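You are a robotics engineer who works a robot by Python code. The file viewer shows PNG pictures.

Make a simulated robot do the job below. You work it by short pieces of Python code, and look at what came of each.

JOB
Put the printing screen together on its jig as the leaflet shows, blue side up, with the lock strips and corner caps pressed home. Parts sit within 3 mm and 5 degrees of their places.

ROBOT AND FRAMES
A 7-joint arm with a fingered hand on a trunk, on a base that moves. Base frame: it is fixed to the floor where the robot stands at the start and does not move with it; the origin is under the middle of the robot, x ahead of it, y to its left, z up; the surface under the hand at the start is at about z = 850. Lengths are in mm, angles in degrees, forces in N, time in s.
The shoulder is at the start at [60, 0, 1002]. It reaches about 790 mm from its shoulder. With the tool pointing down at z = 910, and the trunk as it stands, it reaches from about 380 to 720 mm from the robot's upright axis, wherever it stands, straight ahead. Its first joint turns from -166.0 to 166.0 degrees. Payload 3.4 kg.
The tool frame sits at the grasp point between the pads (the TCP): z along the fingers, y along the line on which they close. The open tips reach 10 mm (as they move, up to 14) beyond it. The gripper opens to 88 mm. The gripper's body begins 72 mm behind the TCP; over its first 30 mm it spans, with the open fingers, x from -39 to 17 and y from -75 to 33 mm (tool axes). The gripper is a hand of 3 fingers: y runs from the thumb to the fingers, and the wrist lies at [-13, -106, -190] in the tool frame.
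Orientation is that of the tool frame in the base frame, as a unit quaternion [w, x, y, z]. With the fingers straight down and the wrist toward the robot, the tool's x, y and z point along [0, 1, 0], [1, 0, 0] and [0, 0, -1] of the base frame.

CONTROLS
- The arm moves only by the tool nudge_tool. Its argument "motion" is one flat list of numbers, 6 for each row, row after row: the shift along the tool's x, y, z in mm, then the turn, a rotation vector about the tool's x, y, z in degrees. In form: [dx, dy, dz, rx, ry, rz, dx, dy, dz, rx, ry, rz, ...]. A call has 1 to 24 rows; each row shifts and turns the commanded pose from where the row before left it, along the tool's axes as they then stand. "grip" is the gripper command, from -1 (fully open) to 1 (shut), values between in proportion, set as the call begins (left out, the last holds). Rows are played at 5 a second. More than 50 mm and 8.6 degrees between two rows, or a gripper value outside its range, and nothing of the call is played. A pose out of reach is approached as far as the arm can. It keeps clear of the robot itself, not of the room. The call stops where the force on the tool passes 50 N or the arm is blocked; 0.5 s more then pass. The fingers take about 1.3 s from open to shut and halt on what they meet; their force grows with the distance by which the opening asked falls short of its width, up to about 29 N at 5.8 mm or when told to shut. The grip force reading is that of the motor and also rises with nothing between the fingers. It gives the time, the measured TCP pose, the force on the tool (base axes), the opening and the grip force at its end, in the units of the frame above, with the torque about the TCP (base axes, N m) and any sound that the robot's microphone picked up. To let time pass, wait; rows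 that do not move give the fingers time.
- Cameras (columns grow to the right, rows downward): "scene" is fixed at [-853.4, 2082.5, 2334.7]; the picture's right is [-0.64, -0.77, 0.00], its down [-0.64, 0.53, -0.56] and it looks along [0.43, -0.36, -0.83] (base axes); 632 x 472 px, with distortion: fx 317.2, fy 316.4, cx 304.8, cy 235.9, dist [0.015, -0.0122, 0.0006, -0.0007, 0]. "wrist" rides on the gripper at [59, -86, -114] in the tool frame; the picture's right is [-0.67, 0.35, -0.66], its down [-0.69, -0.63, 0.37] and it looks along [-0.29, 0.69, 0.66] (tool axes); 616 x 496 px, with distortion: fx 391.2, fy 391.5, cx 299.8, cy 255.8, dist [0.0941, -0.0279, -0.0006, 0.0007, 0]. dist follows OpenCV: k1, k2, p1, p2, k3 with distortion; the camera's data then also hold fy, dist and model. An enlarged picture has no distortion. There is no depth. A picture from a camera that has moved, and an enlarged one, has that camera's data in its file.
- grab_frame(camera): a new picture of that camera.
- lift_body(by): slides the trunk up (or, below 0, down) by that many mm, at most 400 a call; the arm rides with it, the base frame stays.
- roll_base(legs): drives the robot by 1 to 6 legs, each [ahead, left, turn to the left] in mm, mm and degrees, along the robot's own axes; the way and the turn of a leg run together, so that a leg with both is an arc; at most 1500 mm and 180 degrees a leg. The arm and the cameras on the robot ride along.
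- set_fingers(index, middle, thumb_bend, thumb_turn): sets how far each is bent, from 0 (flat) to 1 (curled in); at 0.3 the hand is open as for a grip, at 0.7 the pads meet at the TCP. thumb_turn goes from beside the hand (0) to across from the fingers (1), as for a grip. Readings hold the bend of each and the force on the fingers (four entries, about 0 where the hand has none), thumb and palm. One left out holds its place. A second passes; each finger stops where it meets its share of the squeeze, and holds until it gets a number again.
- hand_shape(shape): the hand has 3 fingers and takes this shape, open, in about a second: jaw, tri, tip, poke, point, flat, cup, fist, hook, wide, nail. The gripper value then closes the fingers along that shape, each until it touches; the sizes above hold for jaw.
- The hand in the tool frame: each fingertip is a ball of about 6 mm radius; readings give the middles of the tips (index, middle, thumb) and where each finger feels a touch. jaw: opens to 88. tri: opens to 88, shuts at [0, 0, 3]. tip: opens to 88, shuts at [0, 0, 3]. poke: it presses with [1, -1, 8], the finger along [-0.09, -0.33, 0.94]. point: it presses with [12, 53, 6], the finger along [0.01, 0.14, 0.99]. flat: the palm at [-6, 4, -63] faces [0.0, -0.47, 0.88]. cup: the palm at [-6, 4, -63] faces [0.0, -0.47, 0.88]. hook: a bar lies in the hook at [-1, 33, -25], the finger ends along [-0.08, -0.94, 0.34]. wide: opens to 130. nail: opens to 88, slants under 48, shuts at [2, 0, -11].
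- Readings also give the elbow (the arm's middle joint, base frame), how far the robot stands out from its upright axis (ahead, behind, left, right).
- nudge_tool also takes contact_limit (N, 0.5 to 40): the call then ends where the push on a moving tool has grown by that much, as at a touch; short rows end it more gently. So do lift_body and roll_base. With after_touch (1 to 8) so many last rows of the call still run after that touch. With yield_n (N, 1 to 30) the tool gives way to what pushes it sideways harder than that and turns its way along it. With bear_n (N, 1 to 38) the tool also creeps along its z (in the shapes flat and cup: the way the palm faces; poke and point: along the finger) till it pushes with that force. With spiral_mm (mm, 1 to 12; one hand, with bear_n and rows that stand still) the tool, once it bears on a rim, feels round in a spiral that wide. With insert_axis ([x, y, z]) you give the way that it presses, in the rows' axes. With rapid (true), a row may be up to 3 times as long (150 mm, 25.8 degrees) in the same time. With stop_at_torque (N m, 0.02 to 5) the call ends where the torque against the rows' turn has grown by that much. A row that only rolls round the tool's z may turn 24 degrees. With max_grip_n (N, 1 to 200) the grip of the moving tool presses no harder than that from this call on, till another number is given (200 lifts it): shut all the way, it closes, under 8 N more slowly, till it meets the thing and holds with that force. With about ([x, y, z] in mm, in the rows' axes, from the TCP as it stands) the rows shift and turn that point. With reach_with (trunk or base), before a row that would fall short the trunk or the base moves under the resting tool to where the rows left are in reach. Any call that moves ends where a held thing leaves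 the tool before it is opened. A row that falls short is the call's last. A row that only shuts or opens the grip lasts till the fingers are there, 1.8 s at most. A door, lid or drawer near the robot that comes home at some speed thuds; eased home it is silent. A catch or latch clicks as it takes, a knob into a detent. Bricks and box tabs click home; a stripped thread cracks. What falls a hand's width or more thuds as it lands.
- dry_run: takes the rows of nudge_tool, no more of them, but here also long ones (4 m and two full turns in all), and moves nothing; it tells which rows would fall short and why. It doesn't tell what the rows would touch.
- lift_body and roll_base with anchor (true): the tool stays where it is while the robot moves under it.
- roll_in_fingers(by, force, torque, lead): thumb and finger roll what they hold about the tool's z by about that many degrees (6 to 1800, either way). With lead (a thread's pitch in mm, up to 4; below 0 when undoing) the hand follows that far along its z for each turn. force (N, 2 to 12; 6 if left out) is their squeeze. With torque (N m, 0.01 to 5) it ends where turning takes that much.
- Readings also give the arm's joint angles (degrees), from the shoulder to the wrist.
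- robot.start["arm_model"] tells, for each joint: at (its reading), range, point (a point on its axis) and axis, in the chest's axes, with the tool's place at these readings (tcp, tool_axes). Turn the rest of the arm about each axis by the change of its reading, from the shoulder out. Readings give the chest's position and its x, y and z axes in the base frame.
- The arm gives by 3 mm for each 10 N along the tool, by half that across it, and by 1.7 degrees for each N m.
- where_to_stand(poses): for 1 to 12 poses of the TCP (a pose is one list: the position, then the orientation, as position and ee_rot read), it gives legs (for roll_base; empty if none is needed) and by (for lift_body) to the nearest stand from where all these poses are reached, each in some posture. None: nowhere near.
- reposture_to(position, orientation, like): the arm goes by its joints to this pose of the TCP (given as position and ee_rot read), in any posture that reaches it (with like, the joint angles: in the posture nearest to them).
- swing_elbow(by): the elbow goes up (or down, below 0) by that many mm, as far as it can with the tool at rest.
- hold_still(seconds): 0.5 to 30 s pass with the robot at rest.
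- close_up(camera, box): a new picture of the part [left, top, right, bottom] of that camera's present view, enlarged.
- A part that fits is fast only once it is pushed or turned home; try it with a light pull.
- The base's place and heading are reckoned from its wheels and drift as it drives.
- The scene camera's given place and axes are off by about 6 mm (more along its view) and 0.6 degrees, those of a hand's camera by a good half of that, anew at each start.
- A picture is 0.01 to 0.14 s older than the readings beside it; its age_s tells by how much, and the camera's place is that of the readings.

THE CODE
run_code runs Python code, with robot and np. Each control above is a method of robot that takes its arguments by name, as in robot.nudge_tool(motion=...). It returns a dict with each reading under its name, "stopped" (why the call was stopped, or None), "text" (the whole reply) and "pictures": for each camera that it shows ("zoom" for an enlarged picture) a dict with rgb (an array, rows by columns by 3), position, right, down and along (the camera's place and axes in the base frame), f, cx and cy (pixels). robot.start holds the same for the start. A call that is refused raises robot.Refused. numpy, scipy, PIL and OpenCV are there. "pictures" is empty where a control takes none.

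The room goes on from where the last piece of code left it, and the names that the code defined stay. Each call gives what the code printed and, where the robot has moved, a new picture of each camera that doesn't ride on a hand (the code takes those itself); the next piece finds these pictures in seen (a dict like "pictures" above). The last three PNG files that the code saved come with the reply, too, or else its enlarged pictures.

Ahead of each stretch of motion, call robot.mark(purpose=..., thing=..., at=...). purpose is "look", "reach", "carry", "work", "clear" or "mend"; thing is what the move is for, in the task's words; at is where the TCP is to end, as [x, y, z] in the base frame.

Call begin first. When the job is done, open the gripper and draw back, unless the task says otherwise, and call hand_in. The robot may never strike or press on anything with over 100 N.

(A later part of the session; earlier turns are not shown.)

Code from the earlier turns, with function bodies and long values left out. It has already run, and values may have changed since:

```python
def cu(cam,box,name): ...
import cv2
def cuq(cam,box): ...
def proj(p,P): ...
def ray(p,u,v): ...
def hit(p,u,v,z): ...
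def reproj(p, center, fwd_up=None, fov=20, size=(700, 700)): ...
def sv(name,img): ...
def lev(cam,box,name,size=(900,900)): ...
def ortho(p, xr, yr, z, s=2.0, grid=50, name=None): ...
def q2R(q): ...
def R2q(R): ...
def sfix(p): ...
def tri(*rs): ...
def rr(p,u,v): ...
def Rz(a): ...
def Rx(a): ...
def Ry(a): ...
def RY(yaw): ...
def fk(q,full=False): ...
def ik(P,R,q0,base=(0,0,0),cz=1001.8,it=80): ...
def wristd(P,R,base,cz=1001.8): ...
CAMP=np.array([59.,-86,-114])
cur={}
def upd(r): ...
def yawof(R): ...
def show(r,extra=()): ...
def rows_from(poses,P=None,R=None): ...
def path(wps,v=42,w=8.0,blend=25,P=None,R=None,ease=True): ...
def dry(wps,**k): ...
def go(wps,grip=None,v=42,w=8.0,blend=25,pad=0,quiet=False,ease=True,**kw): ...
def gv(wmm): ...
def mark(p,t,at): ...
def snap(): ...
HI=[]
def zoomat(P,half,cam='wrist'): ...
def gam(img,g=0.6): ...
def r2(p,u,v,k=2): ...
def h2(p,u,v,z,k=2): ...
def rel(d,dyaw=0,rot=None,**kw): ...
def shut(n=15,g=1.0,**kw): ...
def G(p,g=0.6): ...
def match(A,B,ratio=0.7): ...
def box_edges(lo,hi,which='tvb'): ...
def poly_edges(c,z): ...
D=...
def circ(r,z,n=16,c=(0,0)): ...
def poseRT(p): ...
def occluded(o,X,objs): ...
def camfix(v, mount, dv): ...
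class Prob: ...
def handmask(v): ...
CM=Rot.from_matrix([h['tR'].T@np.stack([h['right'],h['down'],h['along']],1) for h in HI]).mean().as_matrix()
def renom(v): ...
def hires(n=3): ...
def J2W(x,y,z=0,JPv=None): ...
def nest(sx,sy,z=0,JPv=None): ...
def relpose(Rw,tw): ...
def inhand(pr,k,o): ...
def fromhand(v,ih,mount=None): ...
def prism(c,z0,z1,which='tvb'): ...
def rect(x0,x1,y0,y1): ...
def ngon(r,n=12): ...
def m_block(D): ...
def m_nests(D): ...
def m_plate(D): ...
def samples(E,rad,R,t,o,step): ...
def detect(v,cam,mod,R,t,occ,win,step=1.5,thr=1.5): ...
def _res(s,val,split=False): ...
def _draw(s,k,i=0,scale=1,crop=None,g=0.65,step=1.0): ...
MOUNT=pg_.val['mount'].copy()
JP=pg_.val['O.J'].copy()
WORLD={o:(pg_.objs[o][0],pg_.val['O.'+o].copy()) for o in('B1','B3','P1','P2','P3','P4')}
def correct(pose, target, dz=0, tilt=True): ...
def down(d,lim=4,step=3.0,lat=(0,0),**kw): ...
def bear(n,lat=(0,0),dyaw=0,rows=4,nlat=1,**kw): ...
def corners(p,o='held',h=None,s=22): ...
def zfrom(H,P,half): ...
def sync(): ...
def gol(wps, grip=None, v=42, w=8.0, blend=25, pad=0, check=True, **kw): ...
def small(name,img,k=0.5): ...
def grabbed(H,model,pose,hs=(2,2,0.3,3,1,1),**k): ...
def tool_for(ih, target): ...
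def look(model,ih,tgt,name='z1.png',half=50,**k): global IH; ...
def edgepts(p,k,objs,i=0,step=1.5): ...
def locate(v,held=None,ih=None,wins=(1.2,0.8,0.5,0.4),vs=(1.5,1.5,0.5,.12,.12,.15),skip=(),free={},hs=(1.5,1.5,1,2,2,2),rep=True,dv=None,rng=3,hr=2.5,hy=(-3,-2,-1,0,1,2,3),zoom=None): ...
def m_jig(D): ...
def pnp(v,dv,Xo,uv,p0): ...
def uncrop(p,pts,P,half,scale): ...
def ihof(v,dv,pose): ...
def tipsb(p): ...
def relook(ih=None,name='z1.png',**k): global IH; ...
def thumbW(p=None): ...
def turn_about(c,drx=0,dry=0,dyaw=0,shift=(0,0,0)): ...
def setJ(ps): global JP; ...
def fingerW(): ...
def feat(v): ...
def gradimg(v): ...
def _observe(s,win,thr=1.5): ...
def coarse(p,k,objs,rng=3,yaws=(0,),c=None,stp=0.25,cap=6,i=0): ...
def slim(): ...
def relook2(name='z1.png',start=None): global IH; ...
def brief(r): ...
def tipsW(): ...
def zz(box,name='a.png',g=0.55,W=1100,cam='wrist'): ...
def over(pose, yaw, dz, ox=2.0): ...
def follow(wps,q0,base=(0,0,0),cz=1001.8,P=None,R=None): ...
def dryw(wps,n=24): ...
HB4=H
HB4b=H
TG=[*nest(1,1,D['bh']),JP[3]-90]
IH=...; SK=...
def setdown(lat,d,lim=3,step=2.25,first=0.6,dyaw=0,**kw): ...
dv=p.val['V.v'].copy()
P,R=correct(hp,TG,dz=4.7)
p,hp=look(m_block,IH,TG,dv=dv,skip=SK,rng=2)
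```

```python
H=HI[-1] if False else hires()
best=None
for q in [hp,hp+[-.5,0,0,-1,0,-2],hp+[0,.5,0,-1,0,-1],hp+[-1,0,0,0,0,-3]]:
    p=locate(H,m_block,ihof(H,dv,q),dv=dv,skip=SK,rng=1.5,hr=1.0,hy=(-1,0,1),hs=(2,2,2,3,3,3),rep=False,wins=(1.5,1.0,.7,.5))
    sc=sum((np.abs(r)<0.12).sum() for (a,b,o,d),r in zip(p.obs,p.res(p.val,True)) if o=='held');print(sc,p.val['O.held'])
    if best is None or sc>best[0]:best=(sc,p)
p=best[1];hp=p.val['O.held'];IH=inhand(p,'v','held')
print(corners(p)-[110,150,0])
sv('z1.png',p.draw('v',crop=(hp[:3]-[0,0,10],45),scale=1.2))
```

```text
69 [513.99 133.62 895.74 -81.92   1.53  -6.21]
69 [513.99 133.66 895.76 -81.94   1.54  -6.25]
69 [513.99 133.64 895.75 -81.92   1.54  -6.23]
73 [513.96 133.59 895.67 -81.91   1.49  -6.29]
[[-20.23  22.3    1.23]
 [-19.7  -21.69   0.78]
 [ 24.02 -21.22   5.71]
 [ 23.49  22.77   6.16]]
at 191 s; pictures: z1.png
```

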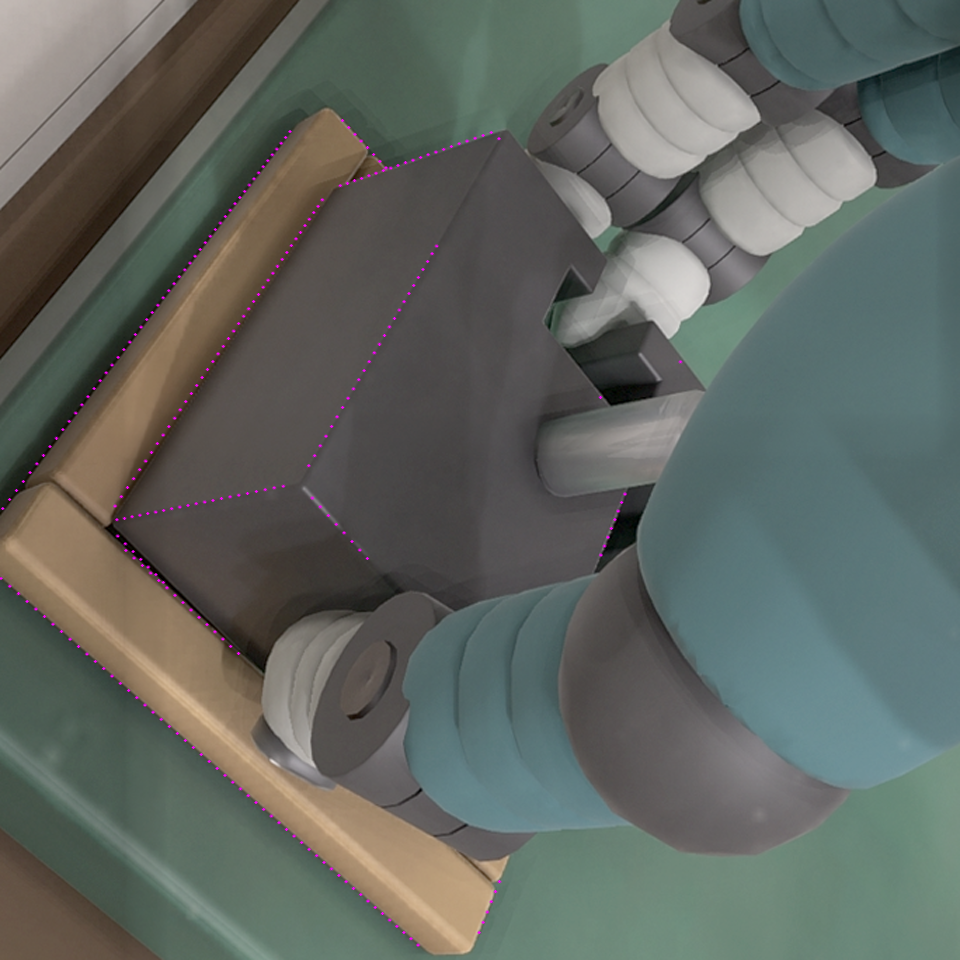

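```python
dv=p.val['V.v'].copy()
r=rel(Rz(JP[3])@[-2.6,-0.3,0.6],v=10,pad=1)
def relookb(tgt,c0,model=m_block,starts=None,name='z1.png'):
    global IH
    H=hires();best=None;q0=fromhand(H,IH);q0[:3]+=dv[:3]
    for q in [q0]+(starts or []):
        q=np.array(q,float)
        p=locate(H,model,ihof(H,dv,q),dv=dv,skip=SK,rng=1.5,hr=1.5,hy=(-1,0,1),hs=(2,2,2,3,3,3),rep=False,wins=(1.5,1.0,.7,.5))
        sc=sum((np.abs(r)<0.12).sum() for (a,b,o,d),r in zip(p.obs,p.res(p.val,True)) if o=='held');print(sc,p.val['O.held'])
        if best is None or sc>best[0]:best=(sc,p)
    p=best[1];hp=p.val['O.held'];IH=inhand(p,'v','held')
    print(p.val['V.v'],'\n',corners(p)-c0)
    sv(name,p.draw('v',crop=(hp[:3]-[0,0,10],45),scale=1.0));return p,hp
p,hp=relookb(TG,[110,150,0],starts=[np.r_[TG[:2],TG[2]+3,TG[3],0,-3],np.r_[TG[:2],TG[2]+2,TG[3],0,0]])
```

```text
t 192.0 P [516.0, 129.3, 888.6] yaw -81.27 tilt [-0.77  2.58] F [1.0, -0.6, -0.1] T [0.01, -0.06, 0.01] w 36.6 gf 15.0 stop: None
   | touch: [[5.5, 20.4, 2.5], [-9.1, 20.0, 3.2], [-0.7, -23.9, 1.9]]
   | joints allow a turn about the tool's z of: [90.0, -60.0]
61 [514.38 134.06 895.39 -82.7    1.4   -2.05]
84 [514.2  133.31 895.04 -82.39   0.41  -1.35]
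86 [513.92 132.34 894.33 -82.03  -0.58  -0.79]
[ 0.06  1.99 -0.51 -0.09 -0.1   0.05] 
 [[-22.93  20.53   1.44]
 [-22.53 -23.46   1.97]
 [ 21.47 -23.05   2.5 ]
 [ 21.06  20.95   1.98]]
at 192 s; pictures: scene, z1.png
```

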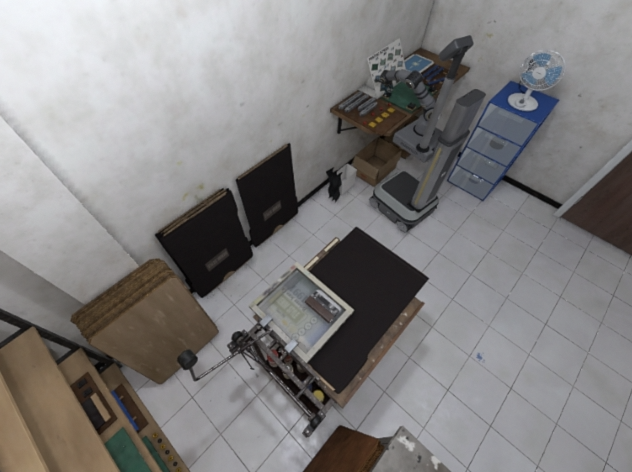

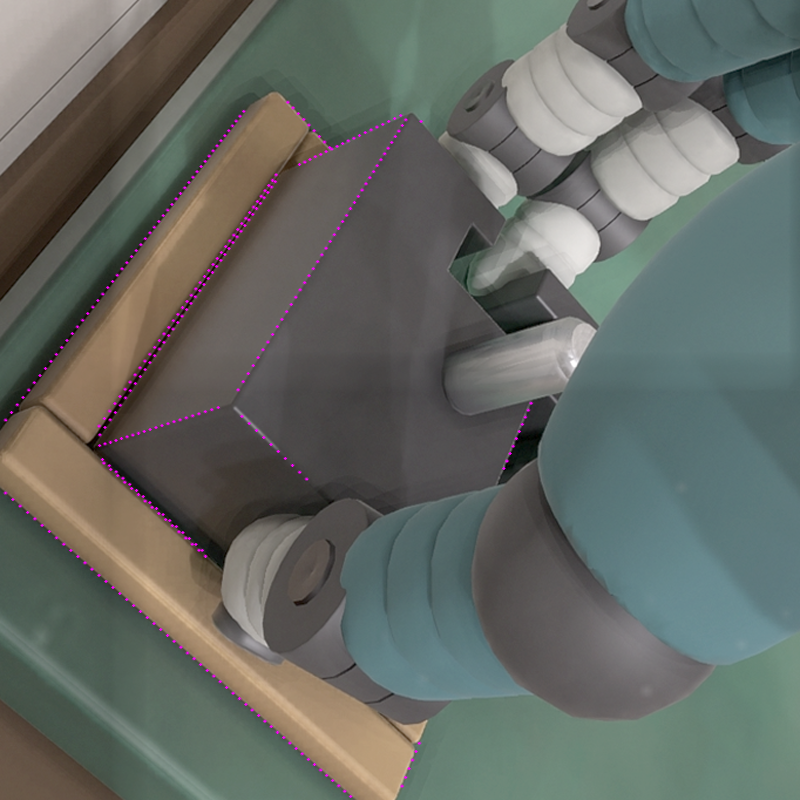

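```python
dv=p.val['V.v'].copy()
r=down(4,lim=3,step=2,lat=Rz(JP[3])[:2,:2]@[0.3,0.3])
mark('clear','corner block',cur['P']+[0,0,35])
r=upd(robot.nudge_tool(motion=[0.0]*6,grip=gv(54)));brief(r)
if r['gripper_width']>50:
    r=rel([0,0,35],v=20,pad=1)
    WORLD['FL']=(m_block,np.r_[TG,0,0])
    H=hires();p=locate(H,dv=dv,skip=SK,free={'FL':(1,1,1,1.5,1.5,1.5)},rng=2)
    e=p.val['O.FL']-np.r_[TG,0,0];print('FL err',e)
    sv('z1.png',p.draw('v',scale=0.5));HFL=H
```

```text
t 192.8 P [516.0, 129.0, 886.1] yaw -81.27 tilt [-0.77  2.58] F [1.3, -0.2, 1.7] T [0.02, 0.0, -0.03] w 36.6 gf 14.9 stop: None
   | touch: [[4.7, 20.1, 2.7], [-8.7, 20.4, 3.7], [0.9, -23.8, 2.1]]
   | joints allow a turn about the tool's z of: [90.0, -60.0]
t 194.1 F [0.5, 0.1, -0.4] T [-0.01, -0.05, -0.03] ff [0.0, 0.0] 0.0 bend [0.46, 0.46, 0.46, 0.99] tips [[4.7, 32.3, 2.3], [-9.1, 33.1, 3.5], [-0.5, -34.4, 2.7]] touch None None
t 195.1 P [515.1, 129.2, 919.0] yaw -81.27 tilt [-0.79  2.81] F [0.5, 0.7, 0.2] T [0.01, 0.02, 0.0] w 53.2 gf 0.1 stop: None
   | joints allow a turn about the tool's z of: [80.0, -60.0]
V.v [-0.73  2.34 -0.53 -0.1  -0.1   0.07] +- [0.12 0.13 0.35 0.06 0.1  0.02]
O.FL [514.23 133.3  892.04 -82.74   0.26   0.03] +- [0.18 0.38 0.58 0.22 0.49 0.39]
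v/J:196,0.07 v/FR:189,0.09 v/FL:125,0.03
FL err [-0.59 -0.14 -0.32 -0.18  0.26  0.03]
at 195 s; pictures: scene, z1.png
```

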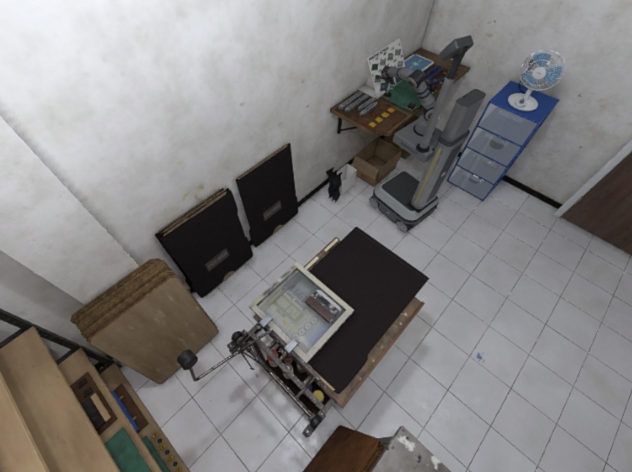

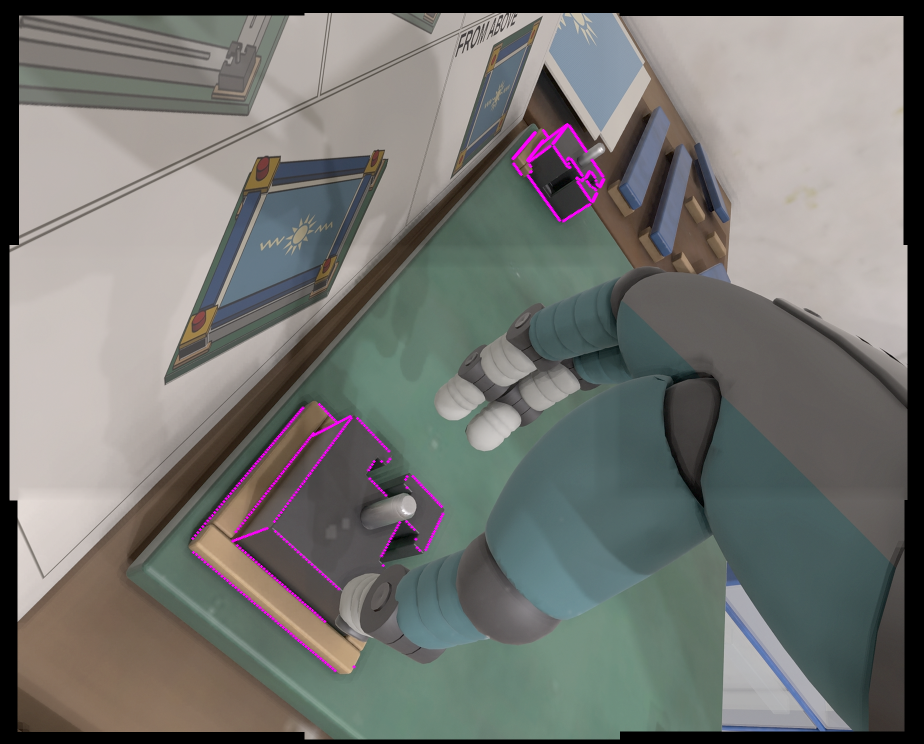

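```python
WORLD['FL']=(m_block,np.r_[p.val['O.FL'][:2],TG[2],p.val['O.FL'][3],0,0])
D.update(rw=14.,rh=22.,rl=127.,tn=3.3,tl=6.,th=7.,tt=6.,t0=1.,t1=2.,gw=3.5,ge=23.,gd=8.,gx=0.,rr=0.3)
def rail_model(short):
    def m(D):
        w,h=D['rw'],D['rh'];L=D['rl']-(40 if short else 0)
        E=prism(rect(-w,w,-L,L),-h,0);B=[((-w,-L,-h),(w,L,0))]
        n,l,hw,t=D['tn'],D['tl'],D['th'],D['tt'];z1,z0=-D['t0'],-h+D['t1']
        for s in(1,-1):
            c=np.array([(n,L),(n,L+l),(hw,L+l),(hw,L+l+t),(-hw,L+l+t),(-hw,L+l),(-n,L+l),(-n,L)])*[1,s]
            e=prism(c,z0,z1,'tb');e=[q for q in e if not(abs(abs(q[0][1])-L)<1e-6 and abs(abs(q[1][1])-L)<1e-6)]
            E+=e+prism(np.array(rect(-hw,hw,L+l,L+l+t))*[1,s],z0,z1,'v')
            for lo,hi in[((-n,L*s,z0),(n,(L+l)*s,z1)),((-hw,(L+l)*s,z0),(hw,(L+l+t)*s,z1))]:B.append((np.minimum(lo,hi),np.maximum(lo,hi)))
        g=L-D['ge'];E+=prism(rect(D['gx']-D['gw'],D['gx']+D['gw'],-g,g),-D['gd'],0,'th')
        return np.array(E,float),np.array(B,float),D['rr']
    return m
m_long,m_short=rail_model(False),rail_model(True)
for z in (880,):
    c=camfix(HB4,MOUNT,np.zeros(6));o1=gam(ortho(c,(440,720),(200,580),z,s=3,grid=20),0.7)
    c=camfix(HB4b,MOUNT,np.zeros(6));o2=gam(ortho(c,(440,720),(200,580),z,s=3,grid=20),0.7)
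sv('z1.png',o1);sv('z2.png',o2)
```

```text
at 195 s; pictures: z1.png, z2.png
```

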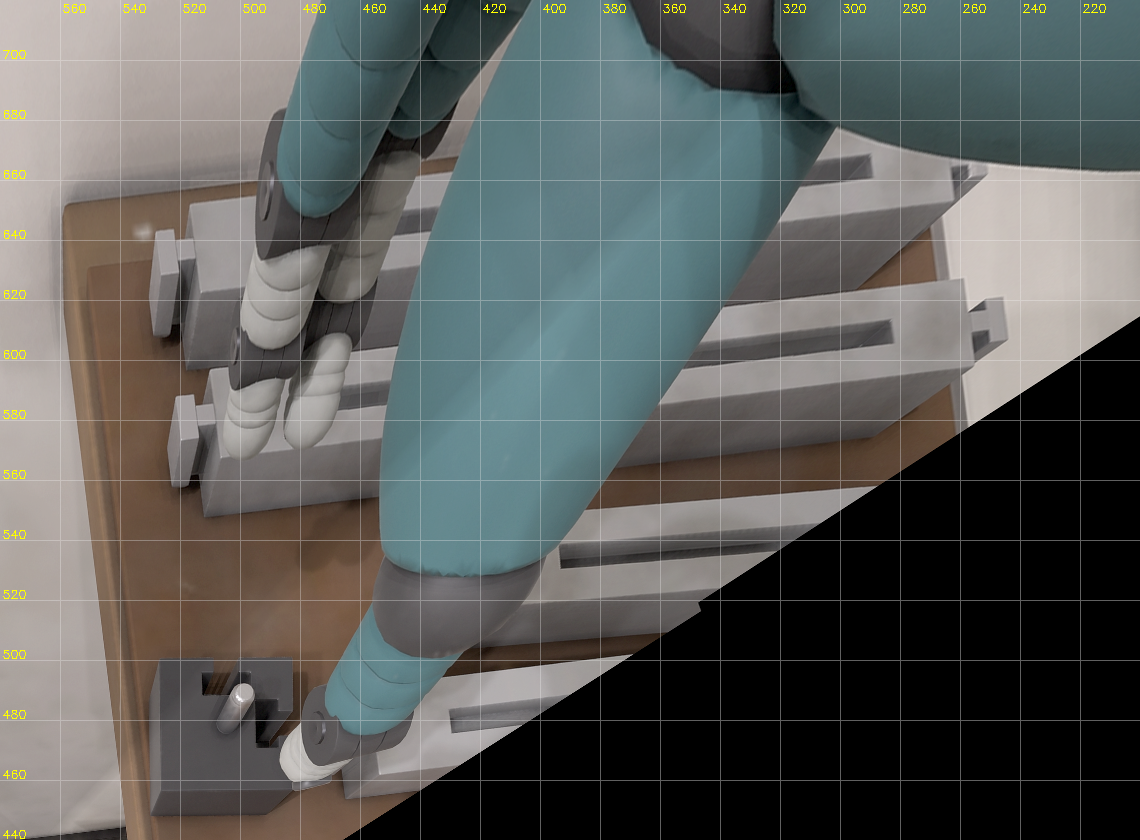

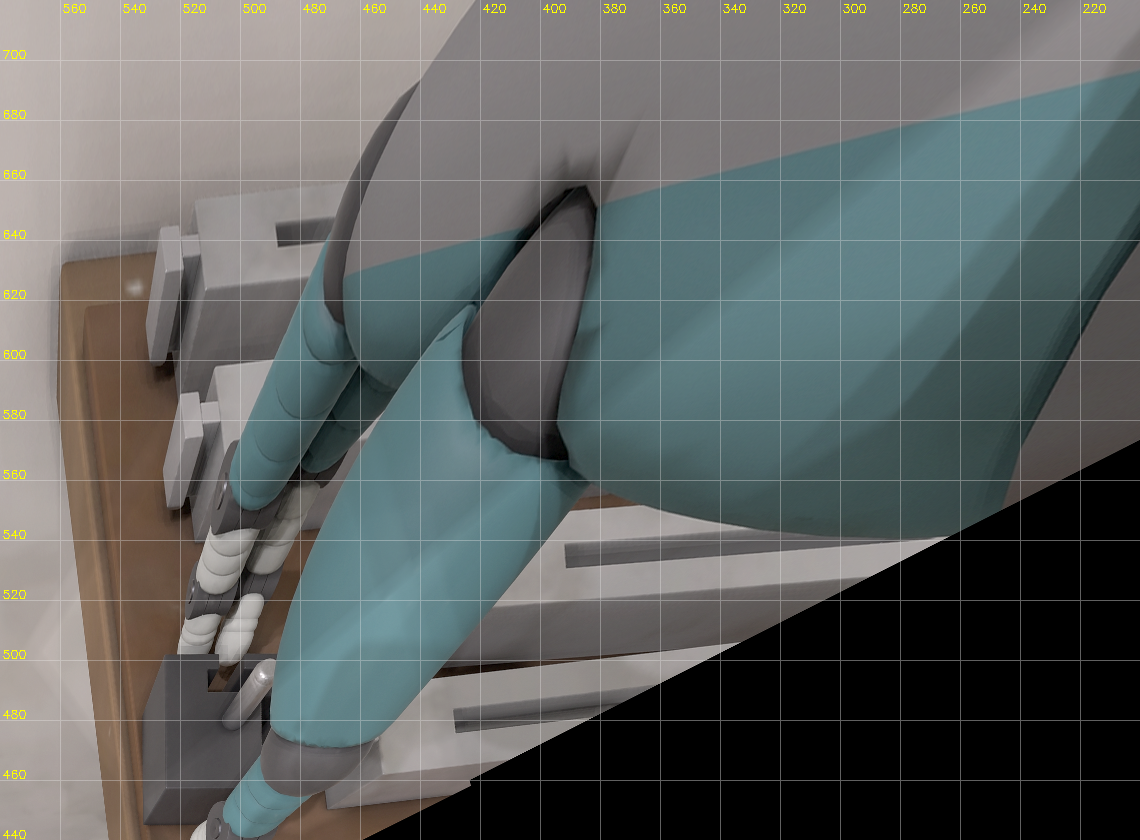

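```python
D.update(rw=15.,rh=23.,rl=127.3,gw=4.,ge=25.,t0=0.5,t1=2.,tn=3.2,tl=6.,th=7.,tt=6.)
def cen(pt,yaw,dy): return np.array(pt)+(Rz(yaw)@[0,dy,0])[:2]
p=Prob();p.view('a',HB4,(0.01,0.01,0.5,.1,.1,0.01));p.view('b',HB4b,(1,1,0.5,.1,.1,0.2))
p.val['V.b'][:2]=[0,1.1]
p.obj('B4',m_block,[478,505.1,882.2,0.5,0,0],sig=(1,1,0.05,1,0,0))
p.obj('L1',m_long,[597,383,881,6.8],sig=(2,2,1,1,0,0))
p.obj('L2',m_long,[651.5,389,881,6.8],sig=(2,2,1,1,0,0))
p.obj('S1',m_short,[*cen((534,393),4.6,-62.3),881,4.6],sig=(2,2,1,1,0,0))
p.obj('S2',m_short,[*cen((479.5,430),6.9,-62.3),881,6.9],sig=(2,2,1,1,0,0))
p.dims(['rw','rh','rl','gw','ge','t0','t1','tn','tl','th','tt','gx'],1.0)
p.extra.append(lambda s,v:np.array([(v['O.'+k][2]-v['D.rh'][0]-857.9)/0.1 for k in('L1','L2','S1','S2')]))
p.solve((2,1.5,1,0.6,0.4));p.report()
sv('z1.png',p.draw('a',scale=0.65));sv('z2.png',p.draw('a',crop=([605,515,875],55),scale=1.2))
```

```text
V.a [-0.   -0.    0.4   0.03  0.   -0.  ] +- [0.01 0.01 0.26 0.07 0.08 0.01]
V.b [-0.08  1.09 -0.08  0.02  0.07  0.16] +- [0.16 0.13 0.23 0.06 0.06 0.04]
O.B4 [478.   505.12 882.19   0.47   0.     0.  ] +- [0.13 0.1  0.05 0.13 0.   0.  ]
O.L1 [598.44 382.1  879.72   6.87   0.     0.  ] +- [0.38 0.38 0.13 0.08 0.   0.  ]
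O.L2 [653.69 388.9  879.72   6.87   0.     0.  ] +- [0.51 0.37 0.13 0.11 0.   0.  ]
O.S1 [540.22 331.75 879.71   4.69   0.     0.  ] +- [0.29 0.65 0.13 0.1  0.   0.  ]
O.S2 [487.47 368.79 879.72   6.89   0.     0.  ] +- [0.21 0.49 0.13 0.12 0.   0.  ]
D.rw [15.] +- [0.06]
D.rh [21.8] +- [0.1]
D.rl [127.09] +- [0.31]
D.gw [3.98] +- [0.04]
D.ge [25.9] +- [0.26]
D.t0 [0.07] +- [0.11]
D.t1 [2.04] +- [0.27]
D.tn [3.46] +- [0.21]
D.tl [6.16] +- [0.11]
D.th [7.49] +- [0.12]
D.tt [6.18] +- [0.11]
D.gx [-0.03] +- [0.06]
a/B4:201,0.05 a/L1:268,0.05 a/L2:146,0.07 a/S1:154,0.02 a/S2:66,0.02 b/B4:128,0.06 b/L1:88,0.09 b/L2:129,0.08 b/S1:116,0.02 b/S2:140,0.04
at 195 s; pictures: z1.png, z2.png
```

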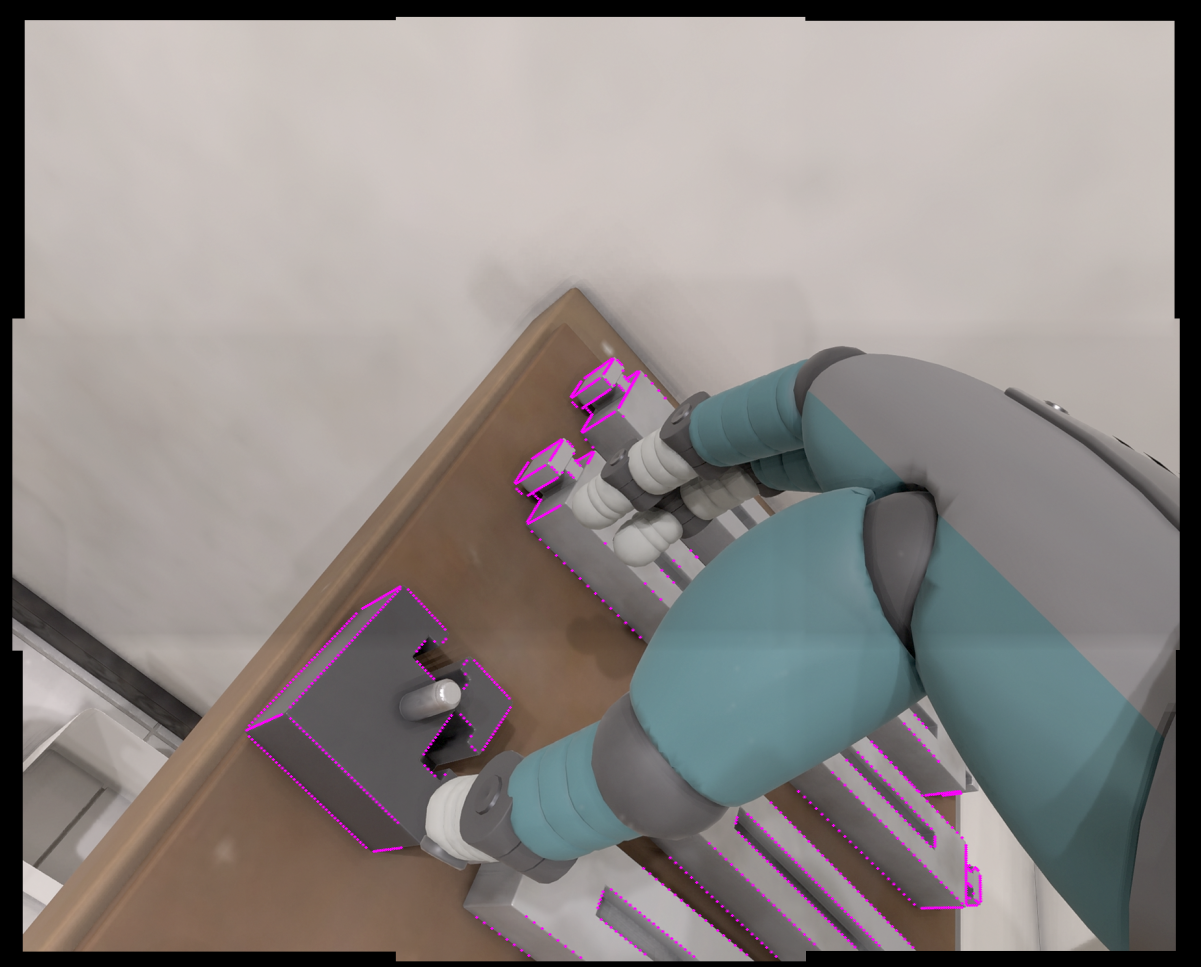

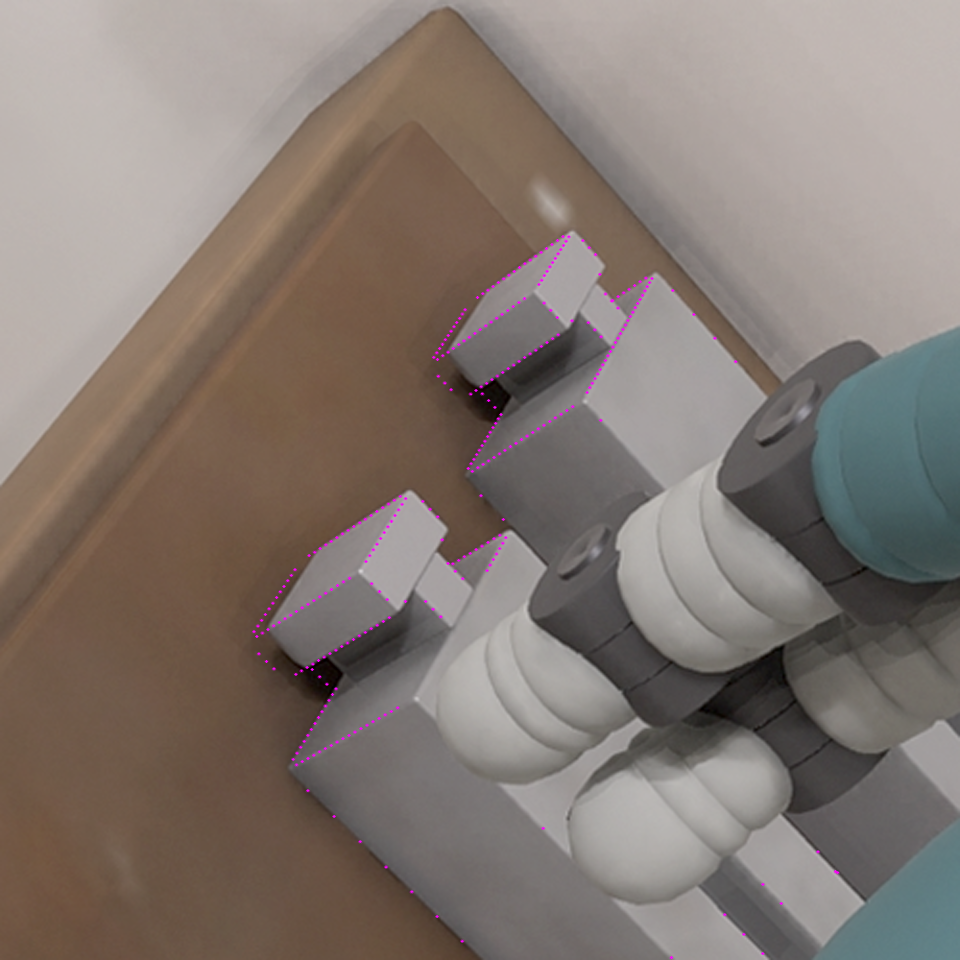

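```python
for k in ['rw','rh','rl','gw','ge','t0','tn','tl','th','tt']:D[k]=float(p.val['D.'+k][0])
D['t1']=4.5;D['rs']=87.1;D['gs']=25.9
def rail_model(short):
    def m(D):
        w,h=D['rw'],D['rh'];L=D['rs'] if short else D['rl']
        E=prism(rect(-w,w,-L,L),-h,0);B=[((-w,-L,-h),(w,L,0))]
        n,l,hw,t=D['tn'],D['tl'],D['th'],D['tt'];z1,z0=-D['t0'],-h+D['t1']
        for s in(1,-1):
            c=np.array([(n,L),(n,L+l),(hw,L+l),(hw,L+l+t),(-hw,L+l+t),(-hw,L+l),(-n,L+l),(-n,L)])*[1,s]
            e=prism(c,z0,z1,'tb');e=[q for q in e if not(abs(abs(q[0][1])-L)<1e-6 and abs(abs(q[1][1])-L)<1e-6)]
            E+=e+prism(np.array(rect(-hw,hw,L+l,L+l+t))*[1,s],z0,z1,'v')
            for lo,hi in[((-n,L*s,z0),(n,(L+l)*s,z1)),((-hw,(L+l)*s,z0),(hw,(L+l+t)*s,z1))]:B.append((np.minimum(lo,hi),np.maximum(lo,hi)))
        g=L-(D['gs'] if short else D['ge']);E+=prism(rect(D['gx']-D['gw'],D['gx']+D['gw'],-g,g),-D['gd'],0,'th')
        return np.array(E,float),np.array(B,float),D['rr']
    return m
m_long,m_short=rail_model(False),rail_model(True)
old=p
p=Prob();p.view('a',HB4,(0.01,0.01,0.5,.1,.1,0.01));p.view('b',HB4b,(1,1,0.5,.1,.1,0.2))
p.val['V.b']=old.val['V.b'].copy();p.val['V.a']=old.val['V.a'].copy()
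p.obj('B4',m_block,old.val['O.B4'],sig=(1,1,0.05,1,0,0))
for k,m in(('L1',m_long),('L2',m_long),('S1',m_short),('S2',m_short)):p.obj(k,m,old.val['O.'+k],sig=(2,2,1,1,0,0))
p.dims(['rw','rh','rl','gw','ge','t0','t1','tn','tl','th','tt'],1.0)
p.extra.append(lambda s,v:np.array([(v['O.'+k][2]-v['D.rh'][0]-857.9)/0.1 for k in('L1','L2','S1','S2')]))
p.solve((1,0.6,0.4));p.report()
sv('z2.png',p.draw('a',crop=([605,515,875],45),scale=1.2));sv('z1.png',p.draw('b',crop=([480,440,875],45),scale=1.0))
PR=p
# synthetic view of a held rail over the far blocks
v=dict(HB4b);Rt=RY(JP[3]);tgt=np.r_[J2W(110,0,D['rh']+27),JP[3],0,0];Pt=tgt[:3]+[0,0,-6]
v.update(position=Pt+Rt@CAMP,right=Rt@CM[:,0],down=Rt@CM[:,1],along=Rt@CM[:,2],tP=Pt,tR=Rt,rgb=HB4b['rgb'].copy())
q=Prob();q.view('v',v);q.obj('r',m_long,tgt)
for k in('FL','FR','J'):q.obj(k,*WORLD[k])
sv('z3.png',q.draw('v',scale=0.5))
```

```text
V.a [-0.   -0.    0.42  0.04 -0.03 -0.  ] +- [0.01 0.01 0.26 0.07 0.08 0.01]
V.b [-0.03  1.09 -0.12  0.04  0.06  0.17] +- [0.16 0.13 0.23 0.06 0.06 0.04]
O.B4 [478.03 505.12 882.19   0.47   0.     0.  ] +- [0.13 0.1  0.05 0.13 0.   0.  ]
O.L1 [598.67 381.96 879.59   6.87   0.     0.  ] +- [0.39 0.39 0.12 0.08 0.   0.  ]
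O.L2 [654.08 388.72 879.59   6.87   0.     0.  ] +- [0.52 0.38 0.13 0.11 0.   0.  ]
O.S1 [540.36 331.65 879.59   4.7    0.     0.  ] +- [0.28 0.46 0.13 0.1  0.   0.  ]
O.S2 [487.56 368.69 879.6    6.89   0.     0.  ] +- [0.19 0.3  0.13 0.12 0.   0.  ]
D.rw [15.03] +- [0.06]
D.rh [21.69] +- [0.09]
D.rl [127.26] +- [0.32]
D.gw [3.99] +- [0.04]
D.ge [25.98] +- [0.32]
D.t0 [0.04] +- [0.1]
D.t1 [5.16] +- [0.22]
D.tn [3.52] +- [0.19]
D.tl [6.13] +- [0.11]
D.th [7.55] +- [0.12]
D.tt [6.16] +- [0.11]
a/B4:201,0.05 a/L1:269,0.04 a/L2:147,0.06 a/S1:154,0.02 a/S2:67,0.02 b/B4:128,0.06 b/L1:90,0.07 b/L2:132,0.06 b/S1:117,0.03 b/S2:139,0.04
at 195 s; pictures: z2.png, z1.png, z3.png
```

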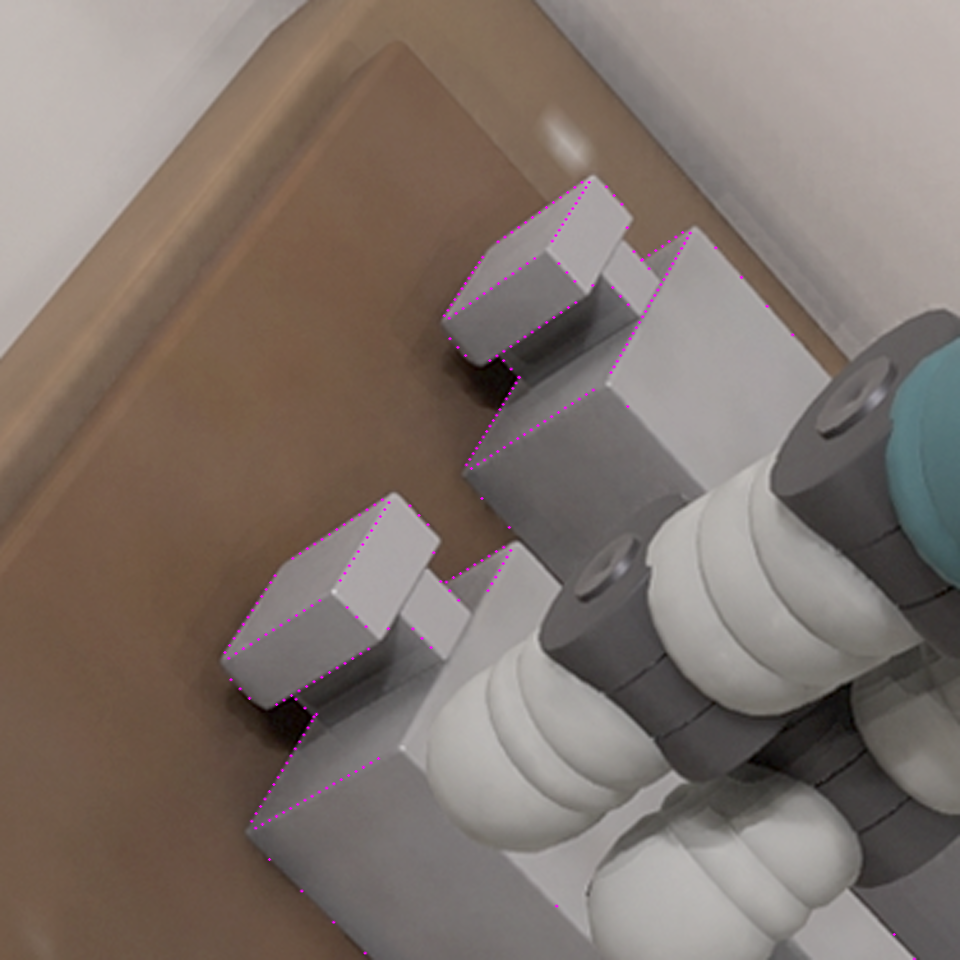

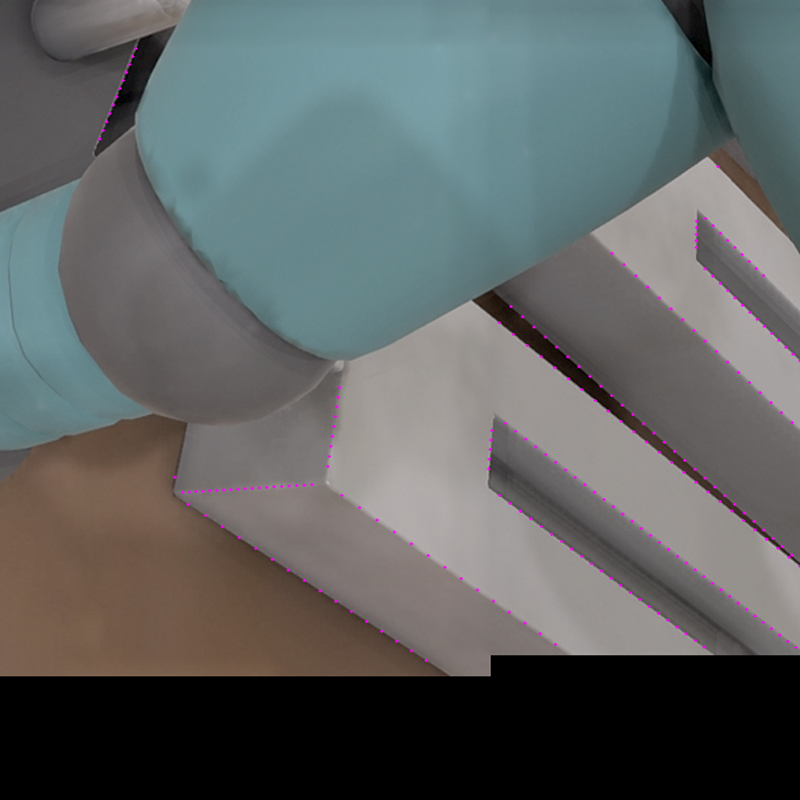

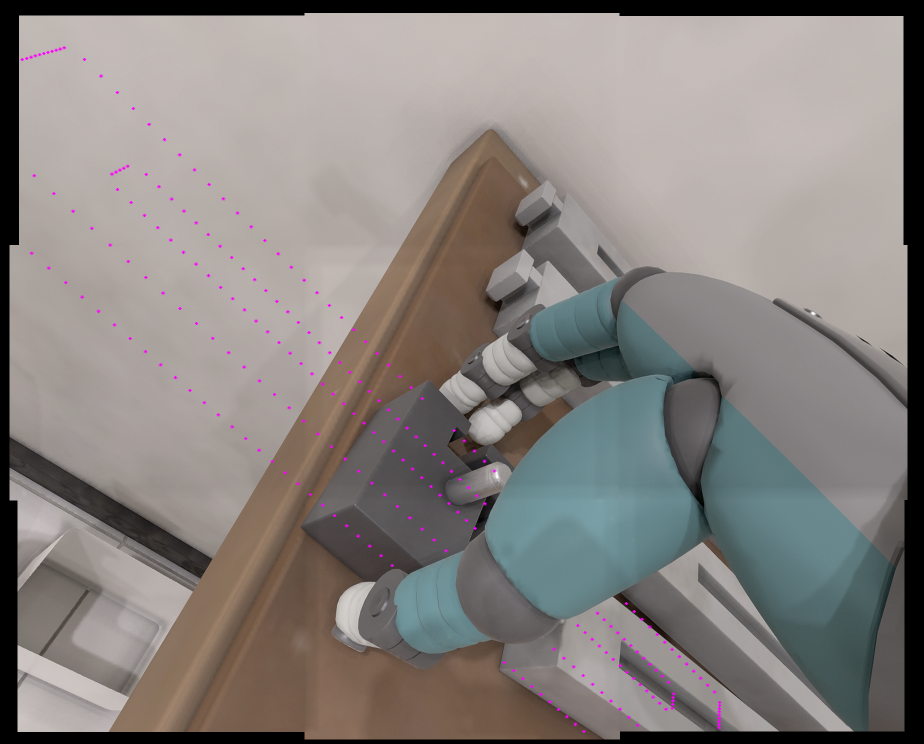

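```python
for k in ['rw','rh','rl','gw','ge','t0','t1','tn','tl','th','tt']:D[k]=float(PR.val['D.'+k][0])
D.update(rw=15.,gw=4.,ge=26.,gs=26.,t0=0.,rs=D['rl']-40,tn=3.5,th=7.5)
for k,m in(('L1',m_long),('L2',m_long),('S1',m_short),('S2',m_short)):WORLD[k]=(m,PR.val['O.'+k]+[-0.7,3,0,0,0,0])
def synth(Pt,Rt,objs,scale=0.33,step=0.7):
    v={k:HB4b[k] for k in HB4b if k not in('mask',) and not k.startswith('_') and not k.startswith('g')}
    v.update(position=Pt+Rt@CAMP,right=Rt@CM[:,0],down=Rt@CM[:,1],along=Rt@CM[:,2],tP=Pt,tR=Rt,rgb=np.full_like(HB4b['rgb'],200))
    v['tips']=[[5,18,3],[-9,18,3],[0,-20,3]];m=handmask(v);v['rgb'][m>0]=(40,90,90)
    q=Prob();q.view('v',v)
    for i,(m_,ps) in enumerate(objs):q.obj(str(i),m_,ps)
    return q.draw('v',scale=scale,step=step)
ims=[]
for tilt,off in[(0,20),(10,0),(15,0),(20,0),(-10,0),(0,-20)]:
    Rt=RY(JP[3])@Ry(tilt);tgt=np.r_[J2W(110,0,D['rh']+21),JP[3],0,0];Pt=tgt[:3]+[0,0,-7]+Rz(JP[3])@[0,off,0]
    ims.append(synth(Pt,Rt,[(m_long,tgt),WORLD['FL'],WORLD['FR'],WORLD['J']]))
sv('z1.png',np.vstack([np.hstack(ims[:3]),np.hstack(ims[3:])]))
```

```text
at 195 s; pictures: z1.png
```

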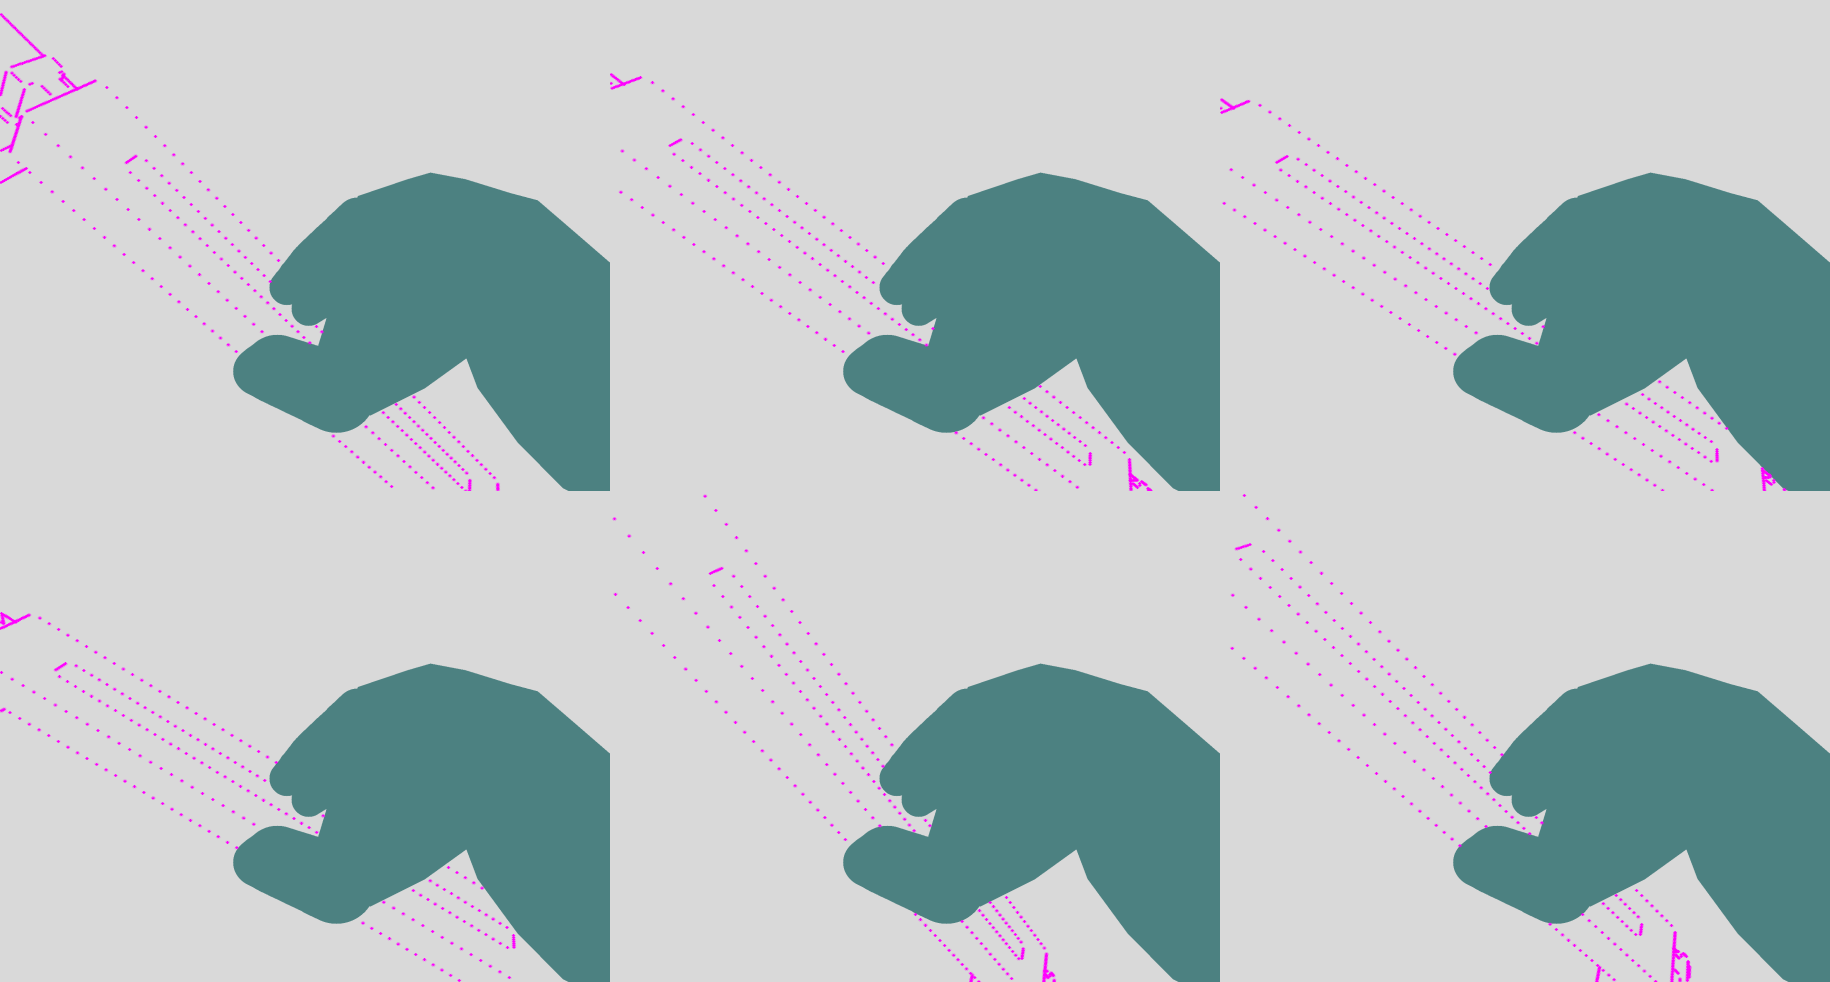

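```python
ims=[]
for hz,off in[(21,1.5),(35,1.5),(50,1.5),(70,1.5),(21,8),(40,8)]:
    Rt=RY(JP[3]);tgt=np.r_[J2W(110,0,D['rh']+hz),JP[3],0,0];Pt=tgt[:3]+[0,0,-5]+Rz(JP[3])@[0,off,0]
    im=synth(Pt,Rt,[(m_long,tgt),WORLD['FL'],WORLD['FR'],WORLD['J']])
    msk=cv2.resize((HB4b['rgb'].max(2)==0).astype(np.uint8),(im.shape[1],im.shape[0]))>0
    im[msk]=(im[msk]*0.6).astype(np.uint8);ims.append(im)
sv('z1.png',np.vstack([np.hstack(ims[:3]),np.hstack(ims[3:])]))
```

```text
at 195 s; pictures: z1.png
```

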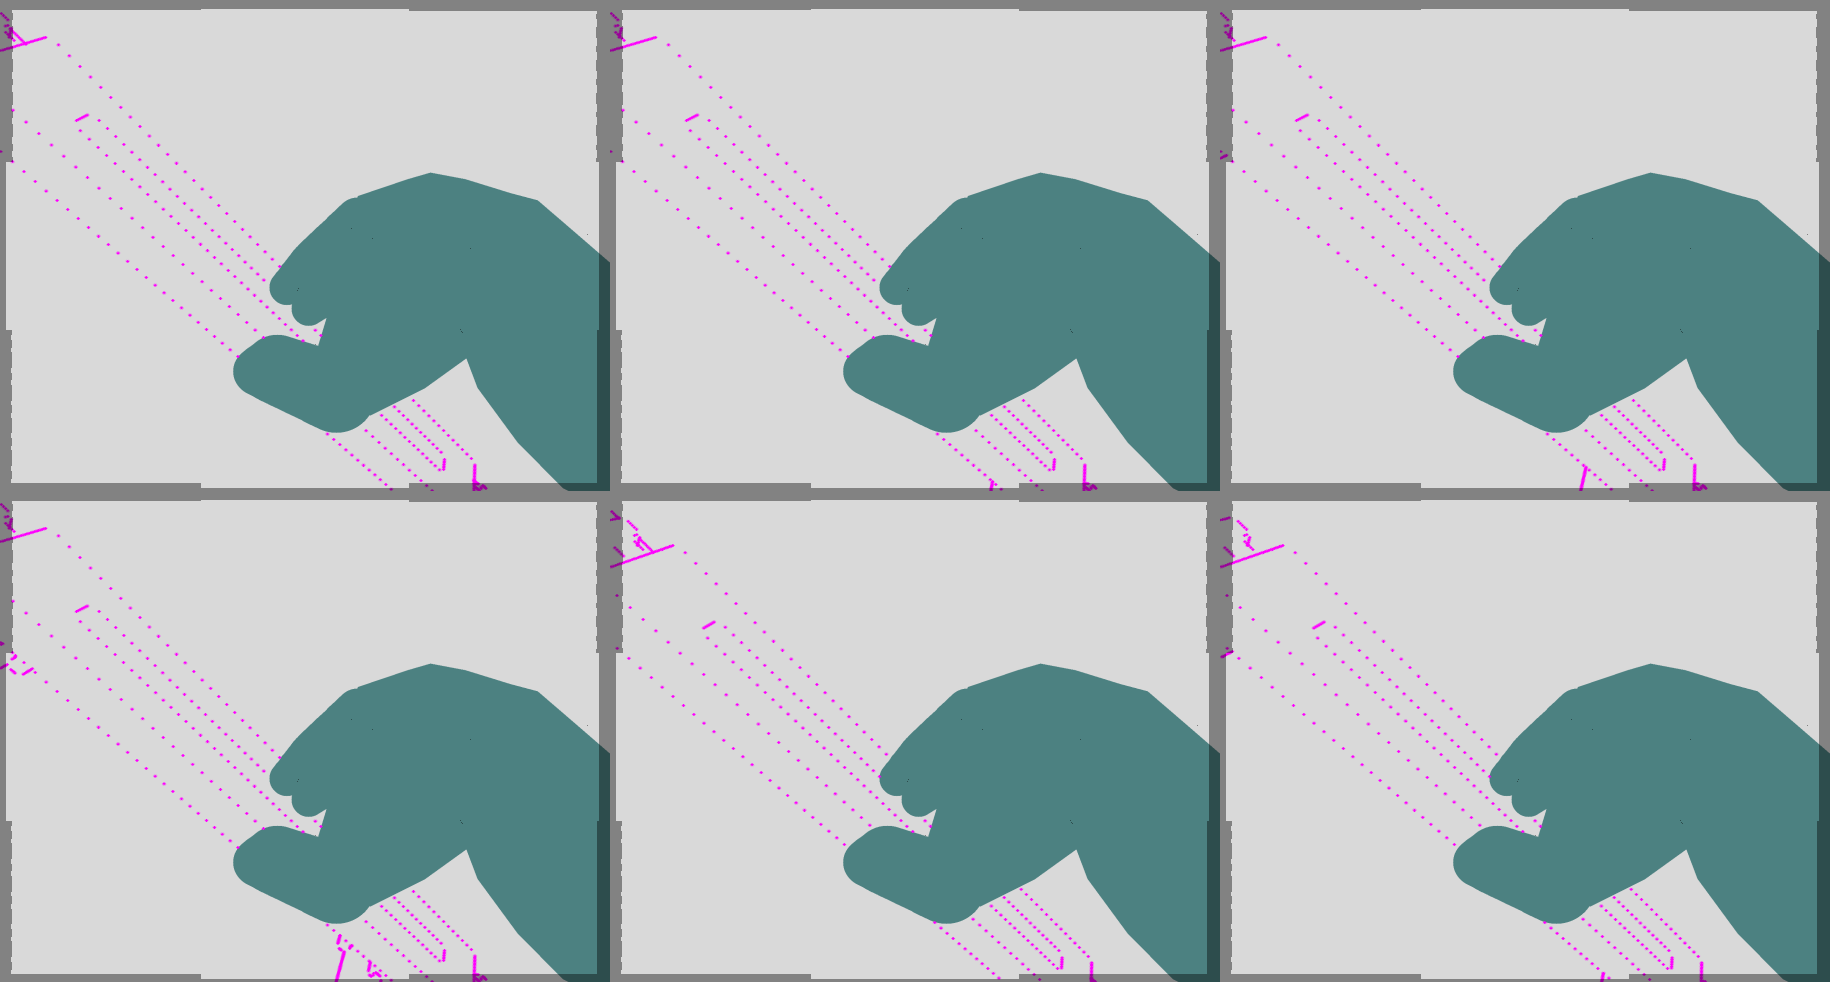

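```python
ims=[]
for hz,off,tl in[(21,12,0),(21,16,0),(21,20,0),(21,16,-4),(21,16,5),(30,20,0)]:
    Rt=RY(JP[3])@Ry(tl);tgt=np.r_[J2W(110,0,D['rh']+hz),JP[3],0,0];Pt=tgt[:3]+[0,0,-5]+Rz(JP[3])@[0,off,0]
    im=synth(Pt,Rt,[(m_long,tgt),WORLD['FL'],WORLD['FR'],WORLD['J']],scale=0.8,step=0.4)
    msk=cv2.resize((HB4b['rgb'].max(2)==0).astype(np.uint8),(im.shape[1],im.shape[0]))>0
    im[msk]=(im[msk]*0.6).astype(np.uint8);ims.append(im[:500,:450])
sv('z1.png',np.vstack([np.hstack(ims[:3]),np.hstack(ims[3:])]))
```

```text
at 195 s; pictures: z1.png
```

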